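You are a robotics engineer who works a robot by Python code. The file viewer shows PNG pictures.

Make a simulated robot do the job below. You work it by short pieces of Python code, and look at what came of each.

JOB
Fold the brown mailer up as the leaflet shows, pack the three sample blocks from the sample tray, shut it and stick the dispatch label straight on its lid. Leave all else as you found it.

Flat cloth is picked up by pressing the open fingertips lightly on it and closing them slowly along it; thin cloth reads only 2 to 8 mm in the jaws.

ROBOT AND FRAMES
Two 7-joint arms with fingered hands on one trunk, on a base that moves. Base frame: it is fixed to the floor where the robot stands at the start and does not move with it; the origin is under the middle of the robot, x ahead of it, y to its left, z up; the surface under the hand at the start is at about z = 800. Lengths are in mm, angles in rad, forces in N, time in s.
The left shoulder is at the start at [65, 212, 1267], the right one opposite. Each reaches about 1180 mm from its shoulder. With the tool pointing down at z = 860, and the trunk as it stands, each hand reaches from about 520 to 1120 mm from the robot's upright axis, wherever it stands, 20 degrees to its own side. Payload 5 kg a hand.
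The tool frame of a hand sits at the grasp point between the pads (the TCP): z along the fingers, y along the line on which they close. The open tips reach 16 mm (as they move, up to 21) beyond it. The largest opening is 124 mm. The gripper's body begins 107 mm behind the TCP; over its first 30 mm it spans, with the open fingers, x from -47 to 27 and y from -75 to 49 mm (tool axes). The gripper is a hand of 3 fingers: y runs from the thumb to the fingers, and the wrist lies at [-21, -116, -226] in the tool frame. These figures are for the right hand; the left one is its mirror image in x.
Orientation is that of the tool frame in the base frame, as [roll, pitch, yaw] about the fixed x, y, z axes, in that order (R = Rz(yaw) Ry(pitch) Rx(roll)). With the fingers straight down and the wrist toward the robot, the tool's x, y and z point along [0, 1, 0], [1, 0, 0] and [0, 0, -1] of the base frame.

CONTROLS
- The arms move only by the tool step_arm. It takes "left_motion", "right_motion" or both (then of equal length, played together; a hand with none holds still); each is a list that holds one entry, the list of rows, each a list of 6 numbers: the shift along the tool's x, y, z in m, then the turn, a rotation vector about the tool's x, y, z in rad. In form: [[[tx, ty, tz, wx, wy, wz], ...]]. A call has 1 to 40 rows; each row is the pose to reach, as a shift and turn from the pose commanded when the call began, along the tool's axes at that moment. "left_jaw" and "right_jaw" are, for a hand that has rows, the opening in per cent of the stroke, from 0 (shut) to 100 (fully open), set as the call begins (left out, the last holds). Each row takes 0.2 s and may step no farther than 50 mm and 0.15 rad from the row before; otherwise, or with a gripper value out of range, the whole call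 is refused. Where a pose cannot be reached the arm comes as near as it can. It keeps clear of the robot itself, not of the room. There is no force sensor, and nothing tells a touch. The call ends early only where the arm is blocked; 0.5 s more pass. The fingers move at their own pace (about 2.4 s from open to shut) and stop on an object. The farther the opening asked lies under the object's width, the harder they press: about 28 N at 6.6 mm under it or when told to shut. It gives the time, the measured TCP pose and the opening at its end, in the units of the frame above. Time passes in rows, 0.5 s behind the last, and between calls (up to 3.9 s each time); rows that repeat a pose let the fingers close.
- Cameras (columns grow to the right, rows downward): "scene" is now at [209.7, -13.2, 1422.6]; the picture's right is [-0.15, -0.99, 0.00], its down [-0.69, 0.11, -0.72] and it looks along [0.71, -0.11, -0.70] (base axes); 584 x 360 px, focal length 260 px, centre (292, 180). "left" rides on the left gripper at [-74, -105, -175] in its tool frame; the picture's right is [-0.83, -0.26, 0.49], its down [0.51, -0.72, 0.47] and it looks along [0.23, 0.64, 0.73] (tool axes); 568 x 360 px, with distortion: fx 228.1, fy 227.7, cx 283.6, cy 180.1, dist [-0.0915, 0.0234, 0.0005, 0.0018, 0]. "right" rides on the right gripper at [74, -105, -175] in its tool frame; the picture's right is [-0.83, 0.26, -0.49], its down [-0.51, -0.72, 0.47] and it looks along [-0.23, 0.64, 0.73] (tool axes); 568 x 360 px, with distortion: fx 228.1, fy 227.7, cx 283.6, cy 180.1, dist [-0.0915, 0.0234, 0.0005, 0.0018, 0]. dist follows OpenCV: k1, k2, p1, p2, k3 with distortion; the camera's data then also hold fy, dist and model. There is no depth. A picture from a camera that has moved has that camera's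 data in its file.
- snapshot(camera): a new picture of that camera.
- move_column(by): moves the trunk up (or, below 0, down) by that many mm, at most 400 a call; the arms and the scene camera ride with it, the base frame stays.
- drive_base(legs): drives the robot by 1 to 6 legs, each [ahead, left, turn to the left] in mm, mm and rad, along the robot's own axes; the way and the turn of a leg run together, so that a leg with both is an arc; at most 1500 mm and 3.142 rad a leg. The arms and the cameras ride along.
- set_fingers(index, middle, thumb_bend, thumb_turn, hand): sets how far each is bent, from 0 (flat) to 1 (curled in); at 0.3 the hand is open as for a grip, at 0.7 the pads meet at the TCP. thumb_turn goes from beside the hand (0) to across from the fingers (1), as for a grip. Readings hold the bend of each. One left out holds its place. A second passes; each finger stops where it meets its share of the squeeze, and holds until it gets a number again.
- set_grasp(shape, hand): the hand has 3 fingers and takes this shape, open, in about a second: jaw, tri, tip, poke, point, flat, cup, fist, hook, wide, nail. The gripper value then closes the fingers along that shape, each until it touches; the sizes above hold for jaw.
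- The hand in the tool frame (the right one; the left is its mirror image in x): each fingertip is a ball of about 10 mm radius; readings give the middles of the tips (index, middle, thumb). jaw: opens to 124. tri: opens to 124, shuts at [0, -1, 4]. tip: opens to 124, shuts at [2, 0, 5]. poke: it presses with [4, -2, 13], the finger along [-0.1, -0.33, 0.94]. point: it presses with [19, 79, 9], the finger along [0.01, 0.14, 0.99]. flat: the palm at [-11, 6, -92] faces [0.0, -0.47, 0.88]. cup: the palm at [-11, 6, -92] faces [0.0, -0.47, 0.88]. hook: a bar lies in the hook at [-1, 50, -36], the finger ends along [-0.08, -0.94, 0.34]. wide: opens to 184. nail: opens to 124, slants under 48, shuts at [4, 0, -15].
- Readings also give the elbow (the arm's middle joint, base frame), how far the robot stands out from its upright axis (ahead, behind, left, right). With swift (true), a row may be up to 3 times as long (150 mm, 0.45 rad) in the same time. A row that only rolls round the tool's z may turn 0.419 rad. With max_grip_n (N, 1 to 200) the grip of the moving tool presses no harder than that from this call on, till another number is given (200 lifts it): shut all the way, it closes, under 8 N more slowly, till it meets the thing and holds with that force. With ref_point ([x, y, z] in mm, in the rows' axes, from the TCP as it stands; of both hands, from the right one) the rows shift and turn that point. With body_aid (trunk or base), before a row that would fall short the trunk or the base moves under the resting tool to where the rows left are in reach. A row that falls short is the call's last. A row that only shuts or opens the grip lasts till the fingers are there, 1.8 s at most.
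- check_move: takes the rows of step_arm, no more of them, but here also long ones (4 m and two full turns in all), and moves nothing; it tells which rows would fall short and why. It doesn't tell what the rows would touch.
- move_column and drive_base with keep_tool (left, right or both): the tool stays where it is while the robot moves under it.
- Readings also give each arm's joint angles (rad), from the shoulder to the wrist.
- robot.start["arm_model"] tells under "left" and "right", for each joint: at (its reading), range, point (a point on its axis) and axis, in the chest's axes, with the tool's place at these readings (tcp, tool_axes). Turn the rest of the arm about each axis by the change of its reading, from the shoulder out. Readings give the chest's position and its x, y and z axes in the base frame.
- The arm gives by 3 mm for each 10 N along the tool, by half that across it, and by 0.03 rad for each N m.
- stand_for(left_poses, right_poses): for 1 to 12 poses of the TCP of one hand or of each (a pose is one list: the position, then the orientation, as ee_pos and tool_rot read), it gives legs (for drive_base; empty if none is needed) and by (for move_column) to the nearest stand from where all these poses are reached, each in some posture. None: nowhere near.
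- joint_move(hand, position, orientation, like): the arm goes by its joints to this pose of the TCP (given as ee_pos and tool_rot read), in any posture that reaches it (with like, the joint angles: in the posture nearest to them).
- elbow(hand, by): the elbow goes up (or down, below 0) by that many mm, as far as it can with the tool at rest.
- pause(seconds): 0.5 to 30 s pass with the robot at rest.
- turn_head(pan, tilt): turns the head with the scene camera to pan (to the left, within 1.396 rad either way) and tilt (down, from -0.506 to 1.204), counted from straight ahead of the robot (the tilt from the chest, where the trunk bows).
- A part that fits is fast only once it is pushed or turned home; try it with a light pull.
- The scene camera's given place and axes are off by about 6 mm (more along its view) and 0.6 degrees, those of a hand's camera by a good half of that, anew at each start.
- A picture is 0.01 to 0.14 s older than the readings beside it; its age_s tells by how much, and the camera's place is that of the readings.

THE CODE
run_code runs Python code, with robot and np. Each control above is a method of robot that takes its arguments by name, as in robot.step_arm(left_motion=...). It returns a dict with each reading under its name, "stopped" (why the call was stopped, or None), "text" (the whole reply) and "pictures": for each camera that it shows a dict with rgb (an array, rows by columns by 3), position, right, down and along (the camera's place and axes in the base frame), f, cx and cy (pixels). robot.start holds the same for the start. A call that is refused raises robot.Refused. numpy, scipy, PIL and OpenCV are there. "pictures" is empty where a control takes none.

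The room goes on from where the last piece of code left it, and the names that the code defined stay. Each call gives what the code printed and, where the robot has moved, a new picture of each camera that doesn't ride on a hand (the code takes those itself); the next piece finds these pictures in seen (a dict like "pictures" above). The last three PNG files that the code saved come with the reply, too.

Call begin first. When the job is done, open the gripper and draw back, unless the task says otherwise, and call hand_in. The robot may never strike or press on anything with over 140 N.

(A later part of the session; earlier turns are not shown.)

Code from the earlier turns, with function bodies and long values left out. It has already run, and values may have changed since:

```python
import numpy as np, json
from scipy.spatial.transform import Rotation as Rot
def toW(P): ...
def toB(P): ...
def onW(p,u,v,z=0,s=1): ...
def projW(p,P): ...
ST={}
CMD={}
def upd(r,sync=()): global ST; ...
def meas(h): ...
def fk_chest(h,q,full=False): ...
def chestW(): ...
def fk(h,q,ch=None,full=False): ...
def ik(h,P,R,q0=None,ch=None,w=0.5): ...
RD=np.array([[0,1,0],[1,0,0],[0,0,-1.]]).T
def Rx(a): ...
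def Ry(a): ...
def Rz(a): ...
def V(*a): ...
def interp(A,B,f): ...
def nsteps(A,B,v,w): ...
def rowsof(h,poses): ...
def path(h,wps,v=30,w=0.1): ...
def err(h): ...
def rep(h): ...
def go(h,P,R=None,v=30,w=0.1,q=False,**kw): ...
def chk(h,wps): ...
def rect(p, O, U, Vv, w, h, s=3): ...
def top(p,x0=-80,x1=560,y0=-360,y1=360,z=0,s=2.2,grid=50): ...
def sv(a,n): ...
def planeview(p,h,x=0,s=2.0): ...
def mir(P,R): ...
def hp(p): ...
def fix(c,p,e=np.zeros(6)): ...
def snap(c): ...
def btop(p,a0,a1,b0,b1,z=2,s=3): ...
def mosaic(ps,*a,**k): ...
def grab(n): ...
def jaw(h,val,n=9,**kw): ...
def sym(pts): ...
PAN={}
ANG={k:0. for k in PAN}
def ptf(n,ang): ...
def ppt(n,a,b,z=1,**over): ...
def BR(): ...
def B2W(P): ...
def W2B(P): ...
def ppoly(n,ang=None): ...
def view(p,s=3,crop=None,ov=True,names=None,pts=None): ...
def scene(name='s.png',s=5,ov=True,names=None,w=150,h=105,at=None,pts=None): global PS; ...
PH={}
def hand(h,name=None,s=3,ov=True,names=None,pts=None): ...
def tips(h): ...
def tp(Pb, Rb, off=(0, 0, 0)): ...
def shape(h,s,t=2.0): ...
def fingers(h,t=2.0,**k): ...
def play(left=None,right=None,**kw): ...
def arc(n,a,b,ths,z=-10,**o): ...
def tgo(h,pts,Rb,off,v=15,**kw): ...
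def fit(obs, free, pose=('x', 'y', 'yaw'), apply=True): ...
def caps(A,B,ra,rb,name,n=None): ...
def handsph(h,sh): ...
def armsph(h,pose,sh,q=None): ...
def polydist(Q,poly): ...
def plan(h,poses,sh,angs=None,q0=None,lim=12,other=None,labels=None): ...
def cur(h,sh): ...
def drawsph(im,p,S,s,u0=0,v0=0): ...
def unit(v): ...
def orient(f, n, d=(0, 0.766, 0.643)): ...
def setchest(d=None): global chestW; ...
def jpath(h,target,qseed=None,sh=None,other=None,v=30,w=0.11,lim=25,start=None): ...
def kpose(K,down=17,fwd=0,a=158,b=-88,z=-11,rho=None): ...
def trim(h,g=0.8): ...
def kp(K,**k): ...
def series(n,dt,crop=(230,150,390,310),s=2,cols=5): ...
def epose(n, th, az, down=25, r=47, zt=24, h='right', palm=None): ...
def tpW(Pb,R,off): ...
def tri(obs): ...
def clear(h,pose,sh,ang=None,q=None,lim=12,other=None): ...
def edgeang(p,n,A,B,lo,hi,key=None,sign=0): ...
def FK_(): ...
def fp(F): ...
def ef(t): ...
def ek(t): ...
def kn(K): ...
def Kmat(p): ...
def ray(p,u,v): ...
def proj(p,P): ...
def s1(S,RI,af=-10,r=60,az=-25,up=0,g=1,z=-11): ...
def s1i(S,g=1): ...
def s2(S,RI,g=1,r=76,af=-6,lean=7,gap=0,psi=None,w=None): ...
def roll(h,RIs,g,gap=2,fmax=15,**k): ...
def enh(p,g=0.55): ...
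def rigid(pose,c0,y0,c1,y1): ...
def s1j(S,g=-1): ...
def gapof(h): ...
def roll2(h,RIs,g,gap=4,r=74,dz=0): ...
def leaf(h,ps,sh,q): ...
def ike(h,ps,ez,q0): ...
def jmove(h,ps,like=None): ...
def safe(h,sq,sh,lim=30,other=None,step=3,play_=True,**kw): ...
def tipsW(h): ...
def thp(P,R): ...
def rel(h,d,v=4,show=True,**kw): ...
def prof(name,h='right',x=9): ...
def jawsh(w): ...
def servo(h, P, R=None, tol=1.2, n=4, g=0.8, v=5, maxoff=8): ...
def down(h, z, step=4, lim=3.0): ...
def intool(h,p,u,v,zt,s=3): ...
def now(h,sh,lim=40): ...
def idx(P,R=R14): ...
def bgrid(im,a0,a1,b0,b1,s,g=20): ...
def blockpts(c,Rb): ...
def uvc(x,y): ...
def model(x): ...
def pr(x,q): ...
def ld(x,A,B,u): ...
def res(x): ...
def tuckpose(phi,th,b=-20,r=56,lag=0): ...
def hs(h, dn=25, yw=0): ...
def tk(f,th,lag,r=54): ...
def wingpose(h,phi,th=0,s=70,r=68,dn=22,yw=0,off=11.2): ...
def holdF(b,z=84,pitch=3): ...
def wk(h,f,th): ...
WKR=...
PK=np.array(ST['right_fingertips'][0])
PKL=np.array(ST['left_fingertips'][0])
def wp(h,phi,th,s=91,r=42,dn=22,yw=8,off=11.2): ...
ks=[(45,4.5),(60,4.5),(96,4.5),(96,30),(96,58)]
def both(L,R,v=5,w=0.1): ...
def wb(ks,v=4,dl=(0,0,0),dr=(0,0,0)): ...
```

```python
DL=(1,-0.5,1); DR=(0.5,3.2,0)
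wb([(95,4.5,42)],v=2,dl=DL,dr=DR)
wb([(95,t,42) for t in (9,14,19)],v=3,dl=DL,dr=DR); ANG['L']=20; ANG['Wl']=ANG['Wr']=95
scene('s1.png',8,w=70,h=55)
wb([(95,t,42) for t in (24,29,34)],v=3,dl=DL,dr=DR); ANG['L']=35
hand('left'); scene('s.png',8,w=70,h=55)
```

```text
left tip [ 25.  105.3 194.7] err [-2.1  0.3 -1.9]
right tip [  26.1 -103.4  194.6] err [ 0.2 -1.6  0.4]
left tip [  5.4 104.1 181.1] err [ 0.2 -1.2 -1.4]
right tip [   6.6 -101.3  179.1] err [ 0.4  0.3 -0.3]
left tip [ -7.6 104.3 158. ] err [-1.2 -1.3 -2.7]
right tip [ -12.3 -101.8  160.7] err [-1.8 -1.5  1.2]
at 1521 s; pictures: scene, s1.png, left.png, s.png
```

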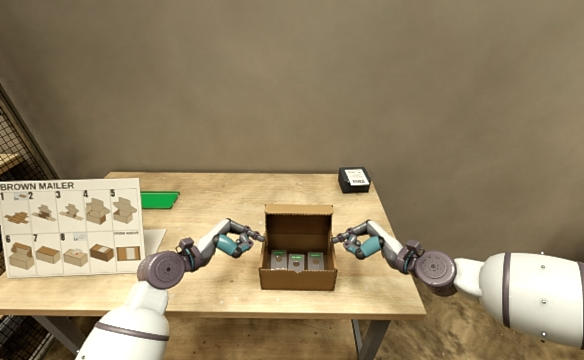

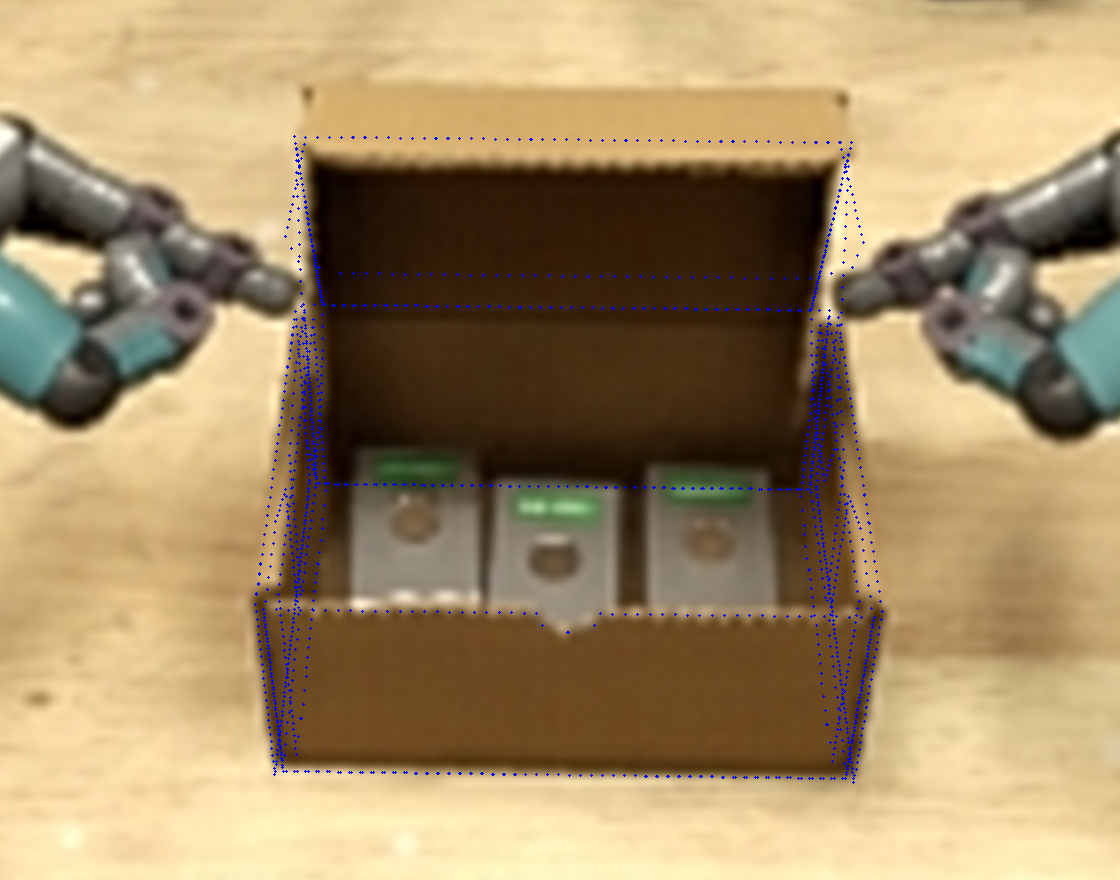

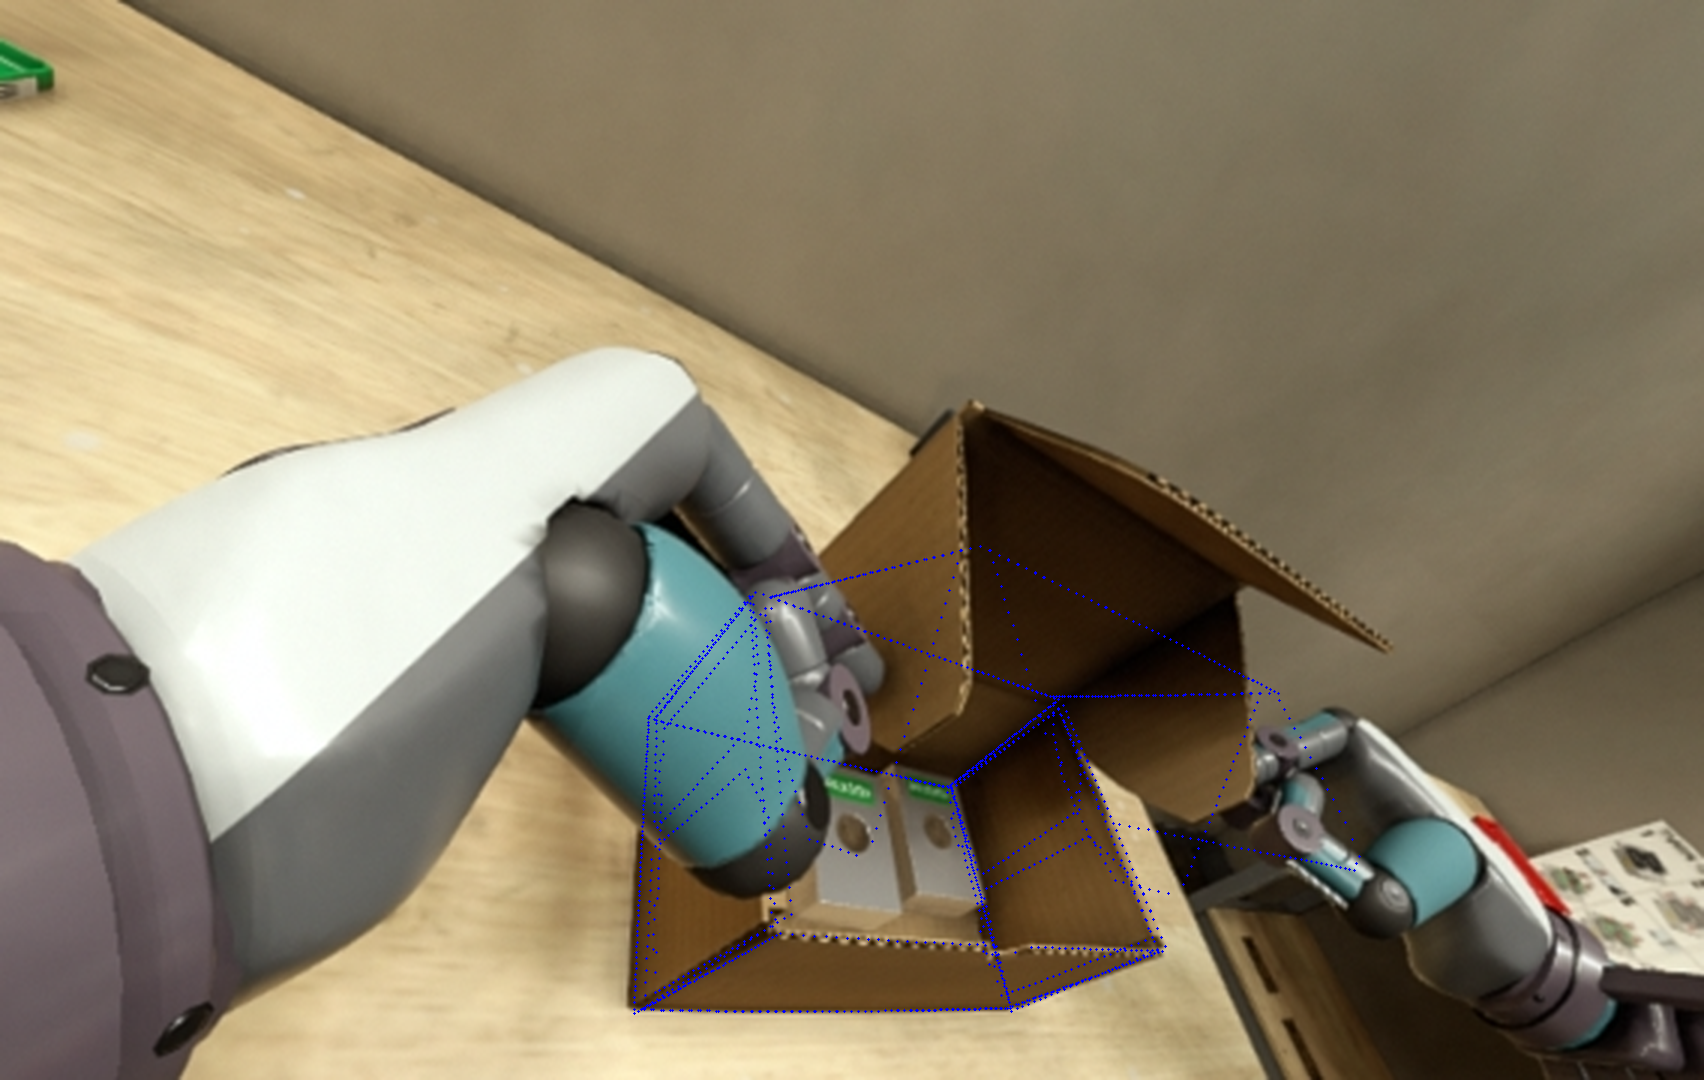

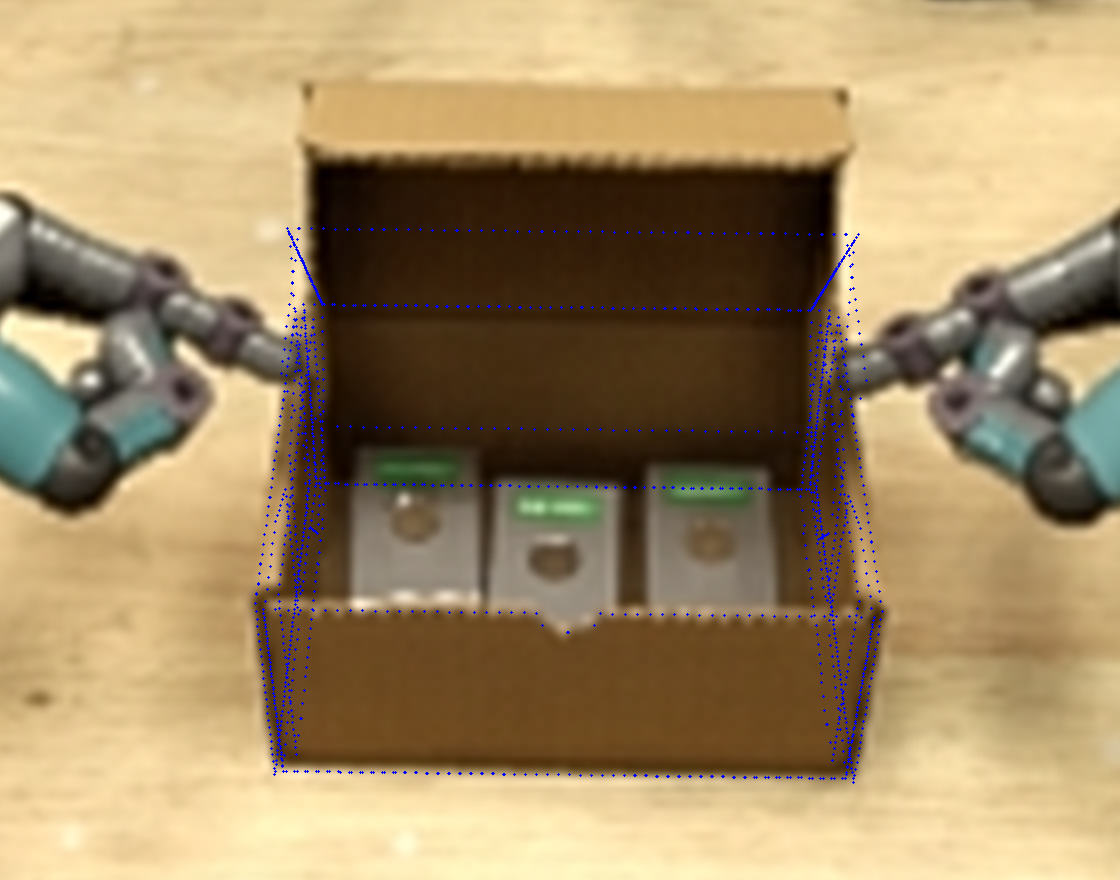

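```python
ANG['L']=8.5
hand('right','r1.png',5,ov=False)
p=PH['right']; u,v=projW(p,B2W(ppt('Wl',175,110)))[0].astype(int); sv(view(p,12,(u-45,v-35,u+45,v+35),False),'r1.png')
p=snap('left'); u,v=projW(p,B2W(ppt('Wr',175,-110)))[0].astype(int); sv(view(p,12,(u-45,v-35,u+45,v+35),False),'l1.png')
wb([(95,t,42) for t in (29,24,19)],v=3,dl=DL,dr=DR)
scene('s.png',8,w=70,h=55)
```

```text
left tip [ -4.1 106.8 182.9] err [-0.3 -0.7 -1.5]
right tip [   8.7 -102.9  177.7] err [ 0.3 -1.5 -2. ]
at 1523 s; pictures: scene, r1.png, l1.png, s.png
```

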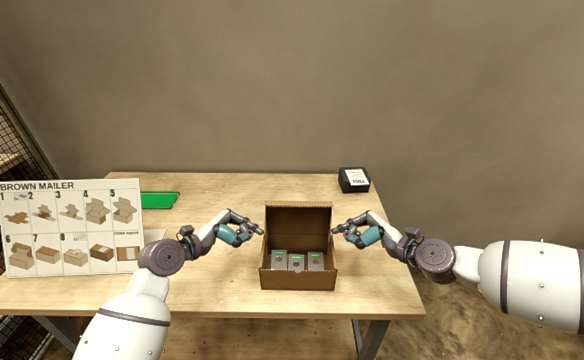

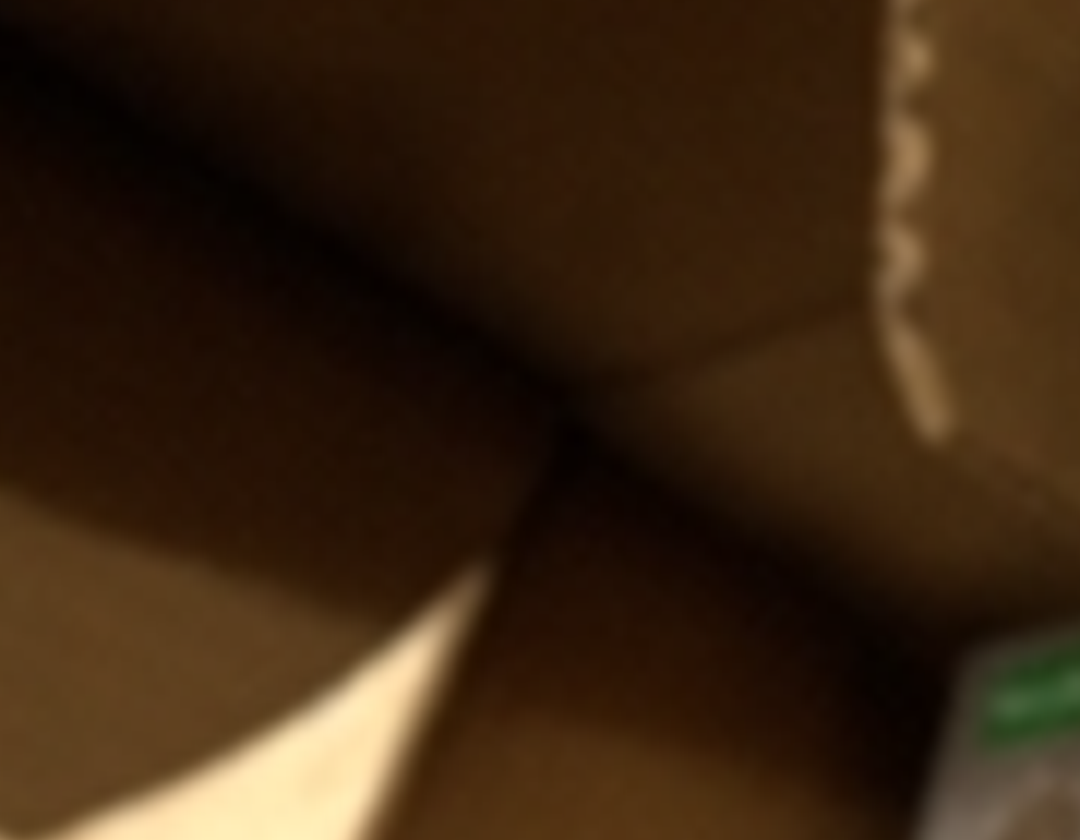

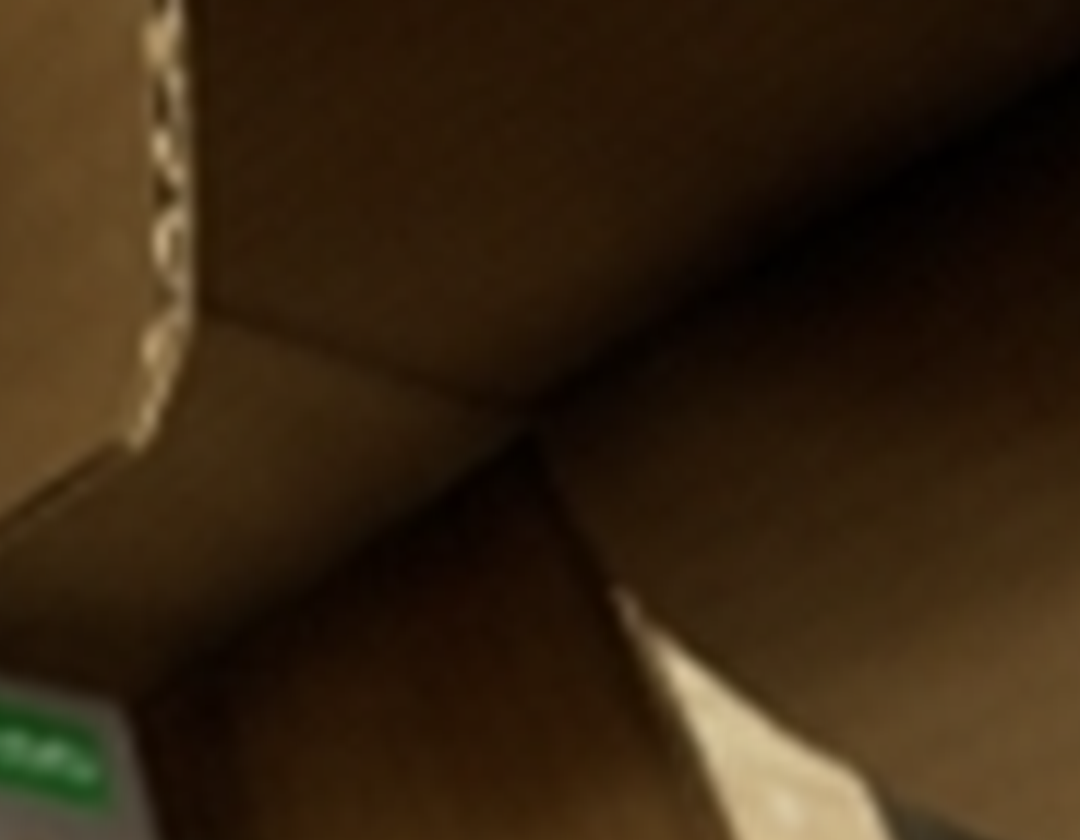

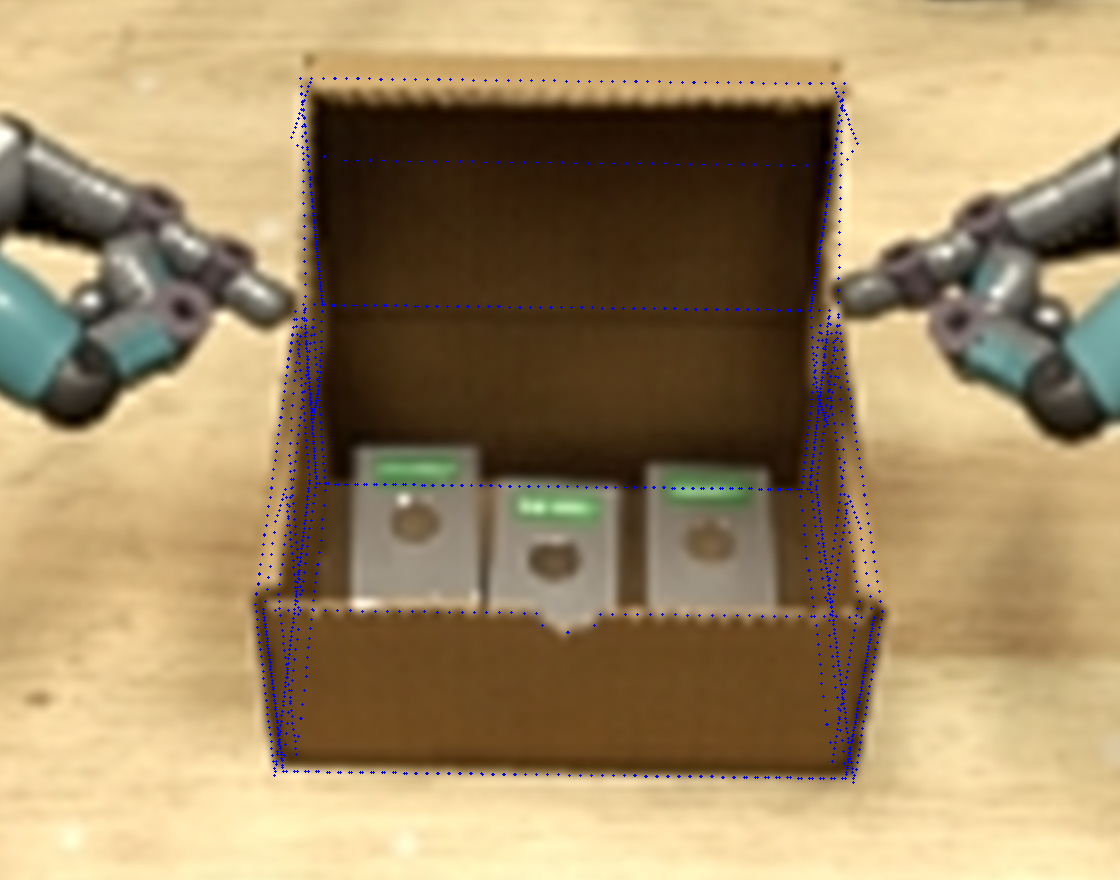

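```python
for h in ('left','right'): print(h,ST[h+'_bend'],ST[h+'_fingertips'][0])
ANG['L']=2
hand('left'); hand('right')
print({k:PAN[k] for k in ('Sl','Rl','Il','K','eKl')})
```

```text
left [0.74, 0.93, 1.0, 1.0] [-5.7, -8.2, -0.6]
right [0.69, 0.93, 1.0, 1.0] [4.2, 4.0, 4.5]
{'Sl': ('base', (0, 108.0), (0, 1), [(-68, 108.0), (-68, 211), (68, 211), (68, 108.0)]), 'Rl': ('Sl', (0, 211), (0, 1), [(-64, 211), (-64, 218.5), (64, 218.5), (64, 211)]), 'Il': ('Rl', (0, 218.5), (0, 1), [(-64, 218.5), (-61, 319), (-46, 319), (-44, 322), (-26, 322), (-24, 319), (24, 319), (26, 322), (44, 322), (46, 319), (61, 319), (64, 218.5)]), 'K': ('base', (66.5, 0), (1, 0), [(66.5, 105), (170, 105), (170, -105), (66.5, -105)]), 'eKl': ('K', (0, 105), (0, 1), [(69.5, 105), (69.5, 163), (73, 167.5), (152, 167.5), (166.5, 143), (167, 105)])}
at 1523 s; pictures: left.png, right.png
```

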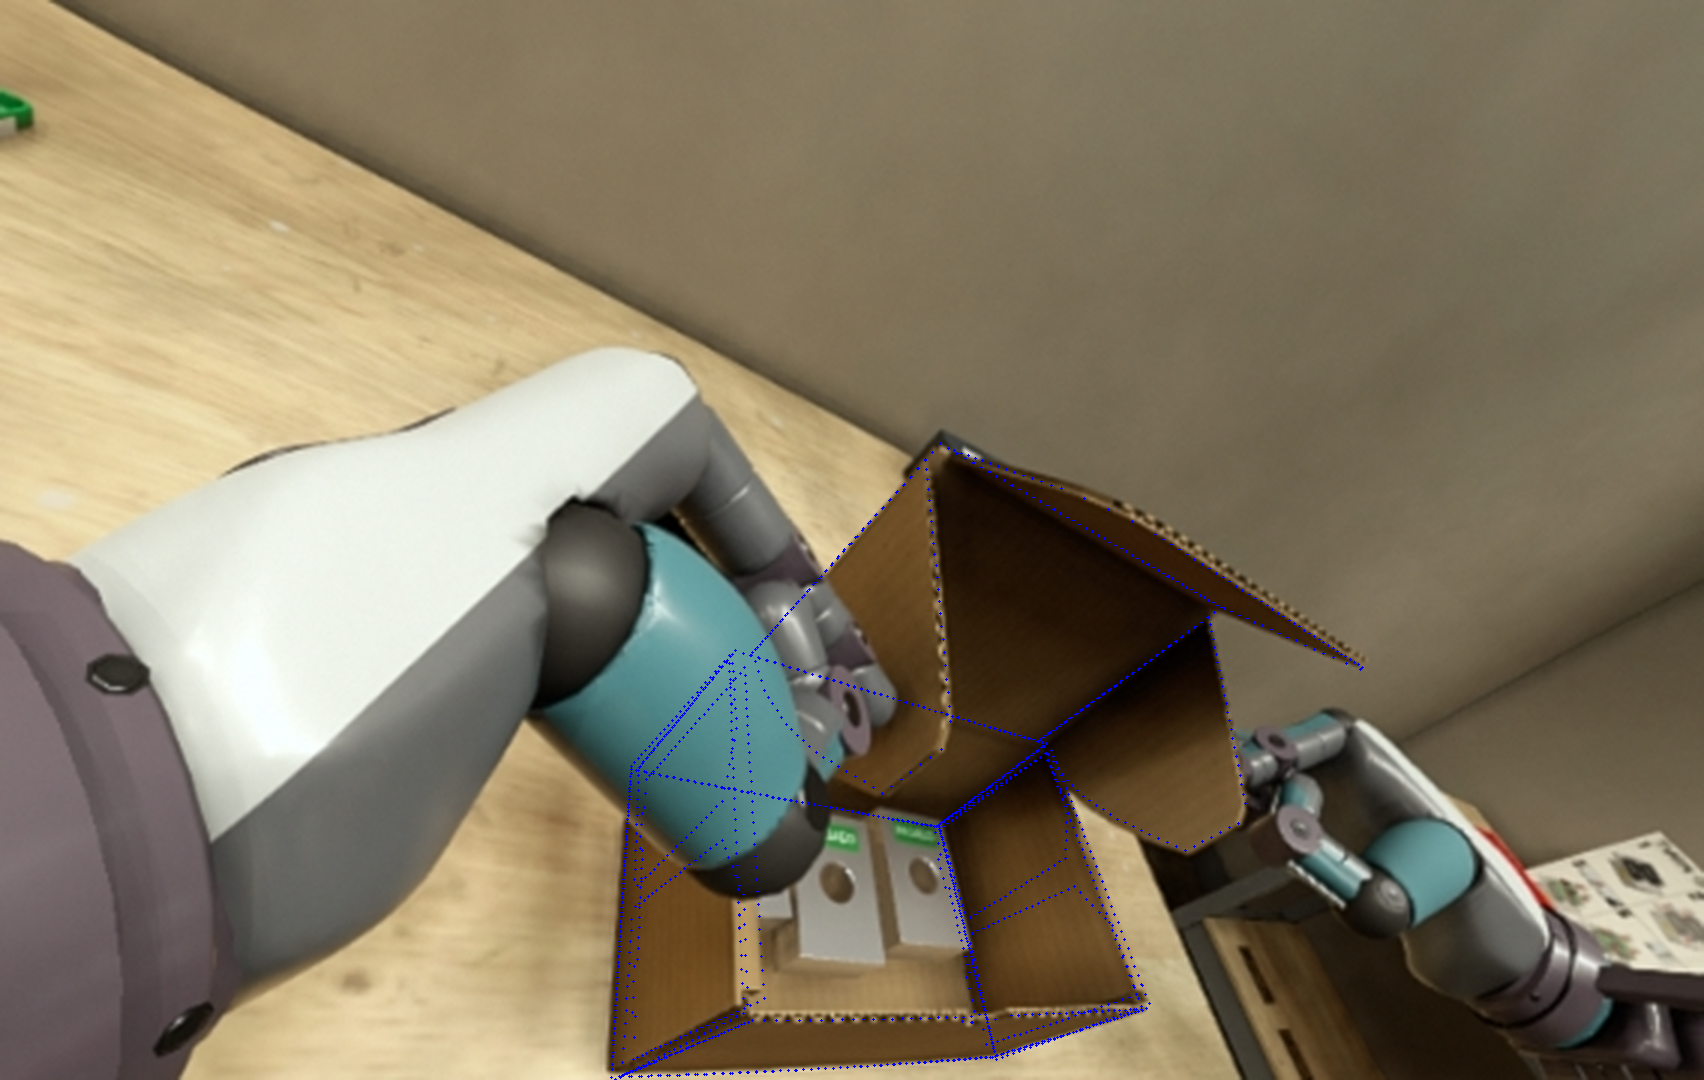

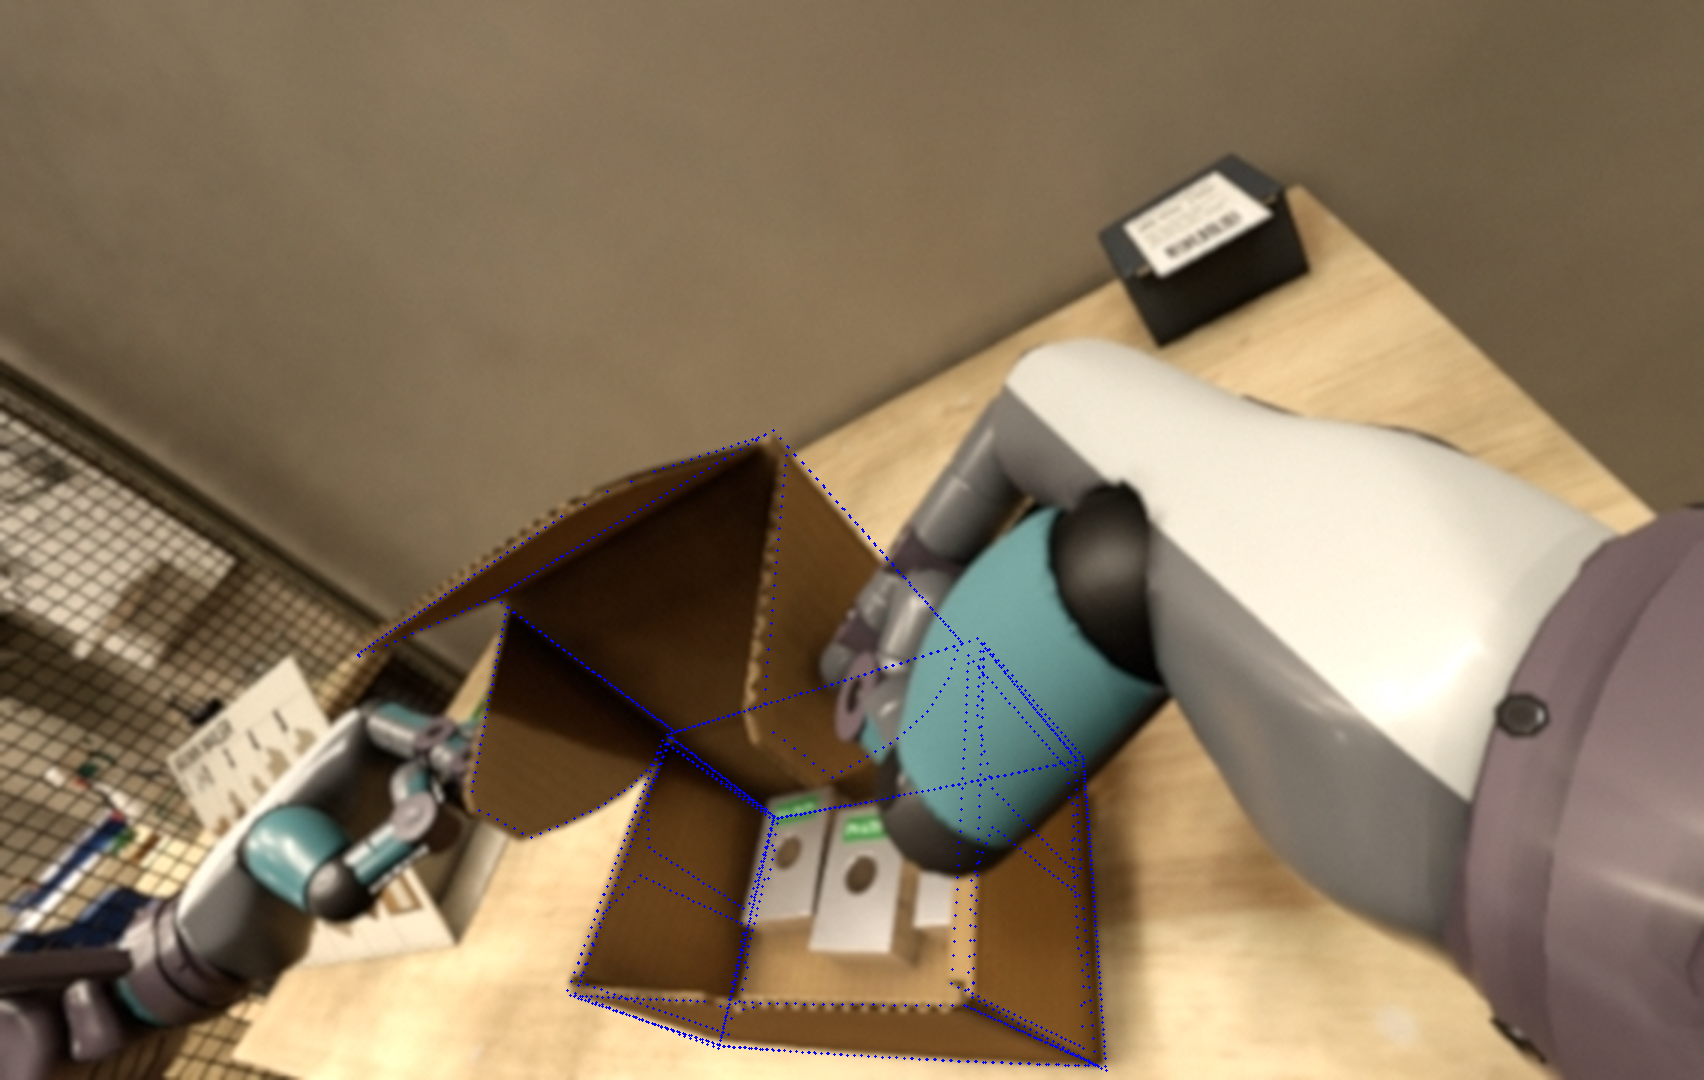

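```python
both([(CMD['left'][0]+V(0,60,0),CMD['left'][1])],[(CMD['right'][0]+V(0,-60,0),CMD['right'][1])],v=6)
both([(CMD['left'][0]+V(0,60,10),CMD['left'][1])],[(CMD['right'][0]+V(0,-60,10),CMD['right'][1])],v=15)
shape('right','jaw',0); shape('left','jaw',1.5)
play(left=[CMD['left']]*8,right=[CMD['right']]*8,left_jaw=36,right_jaw=36); print(ST['right_fingertips'],ST['left_fingertips'])
ANG['Wl']=63; ANG['Wr']=65; ANG['L']=3
def lidax(th):
    R,t=ptf('L',{**ANG,'L':th}); return R[:,0],-R[:,2],ppt('L',170,0,1,L=th)   # u, outer normal, hinge middle
def corner(h,th,out=0,gap=0,s=90,dn=14,beta=21,phi=95):
    sg=1 if h=='right' else -1; u,n,H=lidax(th); i=V(0,sg,0)
    F=np.array(ST[h+'_fingertips']); TH=F[2]
    z0=i*np.cos(np.radians(dn))-u*np.sin(np.radians(dn)); b=np.radians(beta)
    y=n*np.cos(b)+z0*np.sin(b); z=z0*np.cos(b)-n*np.sin(b); R=np.array([np.cross(y,z),y,z]).T
    dnf=min((R@(F[0]-TH))@n,(R@(F[1]-TH))@n); r=dnf-11.2-gap
    Pt=H+u*s-n*r+i*(-97.5-12+r*np.sin(np.radians(phi-90))-out)
    return tp(Pt,R,TH)
ks=[(3,60,5),(3,25,5),(3,0,4),(20,0,0),(35,0,0),(50,0,0),(58,0,0)]
for h in ('right','left'):
    plan(h,[corner(h,*k) for k in ks],jawsh(45),angs=[dict(Wr=95 if k[1]==0 else 64,Wl=95 if k[1]==0 else 64,L=k[0]) for k in ks],lim=14,labels=ks)
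    P,R=corner(h,3); print(W2B(P+np.array(ST[h+'_fingertips'])@R.T).round())
scene('s.png',5)
```

```text
left tip [  5.7 163.  180.7] err [ 0.5 -2.  -0.7]
right tip [   5.9 -163.6  180.7] err [-0.2 -2.4 -0.2]
left tip [  4.3 226.3 189.6] err [-1.   1.3 -1.8]
right tip [   4.5 -224.3  189.5] err [-1.6 -3.1 -1.4]
right jaw [0.33, 0.33, 0.35, 0.98] [[7.7, 65.5, 6.1], [-14.8, 66.9, 5.2], [1.2, -68.2, 3.1]]
left jaw [0.3, 0.3, 0.34, 0.97] [[-8.8, 71.0, 4.8], [14.6, 71.6, 5.3], [0.8, -72.0, 1.6]]
[[8.2, 31.9, 4.2], [-15.9, 33.1, 5.2], [0.0, -32.6, 3.5]] [[-8.0, 31.8, 4.8], [15.4, 32.1, 4.9], [-0.2, -33.5, 2.6]]
(3, 60, 5) e0 [ 1.   0.8 -0.8  1.3  2.3 -0.9  0. ] el [-267. -650.  284.] 
(3, 25, 5) e0 [ 1.   0.8 -0.8  1.4  2.3 -0.9  0. ] el [-260. -641.  279.] Wr/th3:-1 L/idx3:7 Wr/idx3:7 L/mid3:10 Wr/mid3:10
(3, 0, 4) e0 [ 1.   0.8 -0.8  1.4  2.3 -0.8  0.1] el [-255. -633.  275.] Wr/th3:0 L/idx3:4 L/mid3:4 Wr/mid3:9 Wr/idx3:12
(20, 0, 0) e0 [ 0.8  0.8 -0.7  1.5  2.3 -0.8 -0.2] el [-294. -636.  244.] L/idx3:0 L/mid3:0 Wr/th3:0 Wr/mid3:6 Wr/idx3:10
(35, 0, 0) e0 [ 0.7  0.7 -0.6  1.5  2.3 -0.8 -0.6] el [-325. -624.  212.] L/idx3:0 L/mid3:0 Wr/th3:0 Wr/mid3:6 Wr/idx3:10
(50, 0, 0) e0 [ 0.6  0.6 -0.5  1.5  2.3 -0.9 -0.9] el [-351. -601.  179.] L/idx3:0 L/mid3:0 Wr/th3:0 Wr/mid3:6 Wr/idx3:10 Rr/th3:13 Ir/th3:14 Sr/th3:14
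(58, 0, 0) e0 [ 0.6  0.6 -0.4  1.5  2.3 -0.9 -1. ] el [-362. -585.  163.] Rr/th3:-1 Ir/th3:0 L/idx3:0 L/mid3:0 Sr/th3:0 Wr/th3:0 eFr/th3:1 Wr/mid3:6 Wr/idx3:10
[[  82.  -80.  197.]
 [  83.  -85.  173.]
 [  22. -105.  194.]]
(3, 60, 5) e0 [ 0.8  0.3 -0.1  1.3  1.6 -1.4  0.2] el [-279.  257.  154.]  LEAFLET/wrist:25
(3, 25, 5) e0 [ 0.8  0.3 -0.1  1.4  1.6 -1.4  0.3] el [-278.  241.  148.] Wl/th3:-2 L/idx3:7 Wl/idx3:7 L/mid3:10 Wl/mid3:10
(3, 0, 4) e0 [ 0.8  0.3 -0.1  1.4  1.6 -1.3  0.3] el [-278.  229.  144.] Wl/th3:-1 L/idx3:5 L/mid3:5 Wl/mid3:10 Wl/idx3:13
(20, 0, 0) e0 [ 0.7  0.3 -0.   1.5  1.6 -1.3 -0. ] el [-317.  219.  120.] Wl/th3:-1 L/idx3:1 L/mid3:1 Wl/mid3:7 Wl/idx3:11
(35, 0, 0) e0 [ 0.6  0.2  0.   1.5  1.6 -1.3 -0.3] el [-343.  203.  104.] Wl/th3:-1 L/idx3:1 L/mid3:1 Wl/mid3:7 Wl/idx3:11
(50, 0, 0) e0 [ 0.5  0.2  0.1  1.5  1.7 -1.3 -0.6] el [-364.  184.   92.] Wl/th3:-1 L/idx3:1 L/mid3:1 Wl/mid3:7 Wl/idx3:11 Rl/th3:13 Sl/th3:13 Il/th3:14
(58, 0, 0) e0 [ 0.5  0.2  0.1  1.5  1.7 -1.3 -0.8] el [-371.  173.   87.] Rl/th3:-1 Sl/th3:-1 Wl/th3:-1 Il/th3:0 L/idx3:1 L/mid3:1 eFl/th3:1 Wl/mid3:7 Wl/idx3:11
[[ 82.  79. 196.]
 [ 83.  84. 173.]
 [ 22. 105. 194.]]
at 1534 s; pictures: scene, s.png
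```

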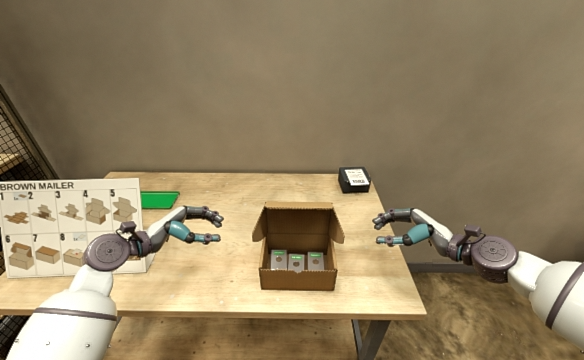

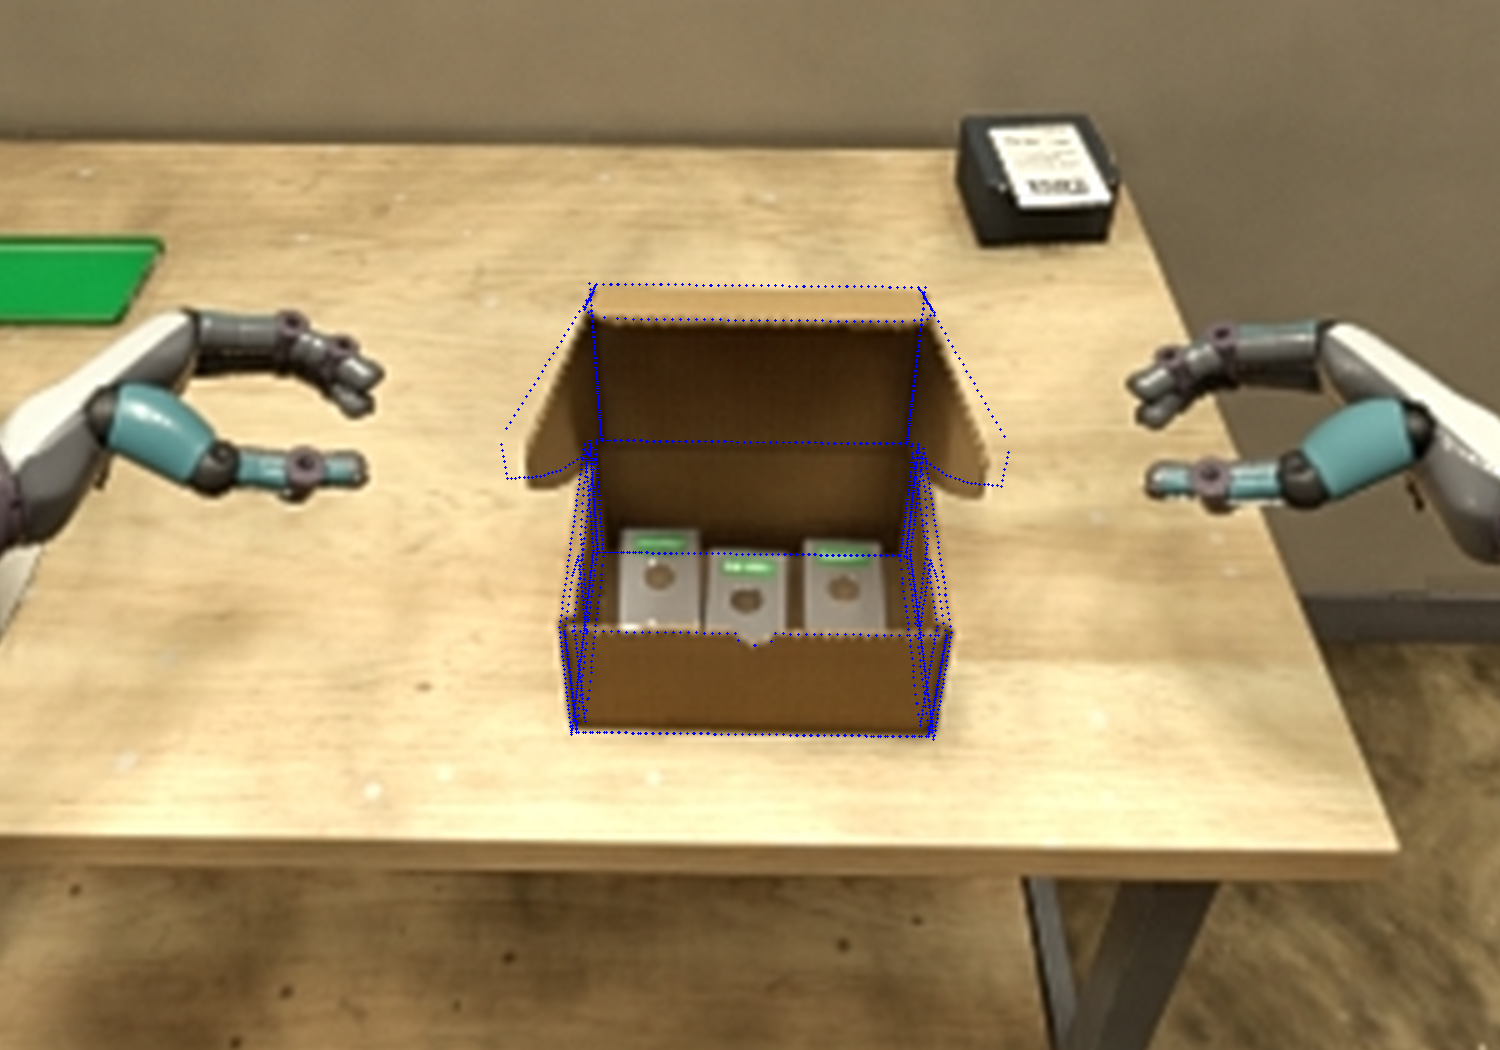

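```python
ANG['Wl']=ANG['Wr']=72; ANG['L']=3.5
for h in ('left','right'):
    safe(h,path(h,[corner(h,3.5,42,7)],v=12,w=0.06),jawsh(45),lim=6,play_=False)
both([corner('left',3.5,42,7)],[corner('right',3.5,42,7)],v=12,w=0.06)
now('left',jawsh(45),50)
both([corner('left',3.5,0,5)],[corner('right',3.5,0,5)],v=4)
for h in ('left','right'): print(tips(h).round(1).tolist())
ANG['Wl']=ANG['Wr']=95
hand('left'); hand('right'); scene('s.png',8,w=70,h=55)
```

```text
8 / 9 [186.  14. 192.] e0  LEAFLET/wrist:39
NOT PLAYED
ok
left tip [ 87.8 118.4 194.3] err [-0.7 -2.9 -1.6]
right tip [  88.6 -125.6  197.9] err [ 0.  -2.8  0.9]
left [185.  11. 190.] el [-278.  264.  159.] L/idx3:16 Wl/idx3:16 Wl/th3:19 L/mid3:21 Wl/mid3:21 T/idx3:39 LEAFLET/wrist:41
left tip [ 85.4  77.5 194.5] err [-1.1 -1.5 -1.4]
right tip [ 87.3 -80.4 195.8] err [ 0.8  0.1 -1. ]
[[85.4, 77.5, 194.5], [85.9, 83.0, 171.8], [25.9, 102.4, 191.9]]
[[87.3, -80.4, 195.8], [88.4, -84.9, 172.1], [26.8, -106.0, 191.6]]
at 1539 s; pictures: scene, left.png, right.png, s.png
```

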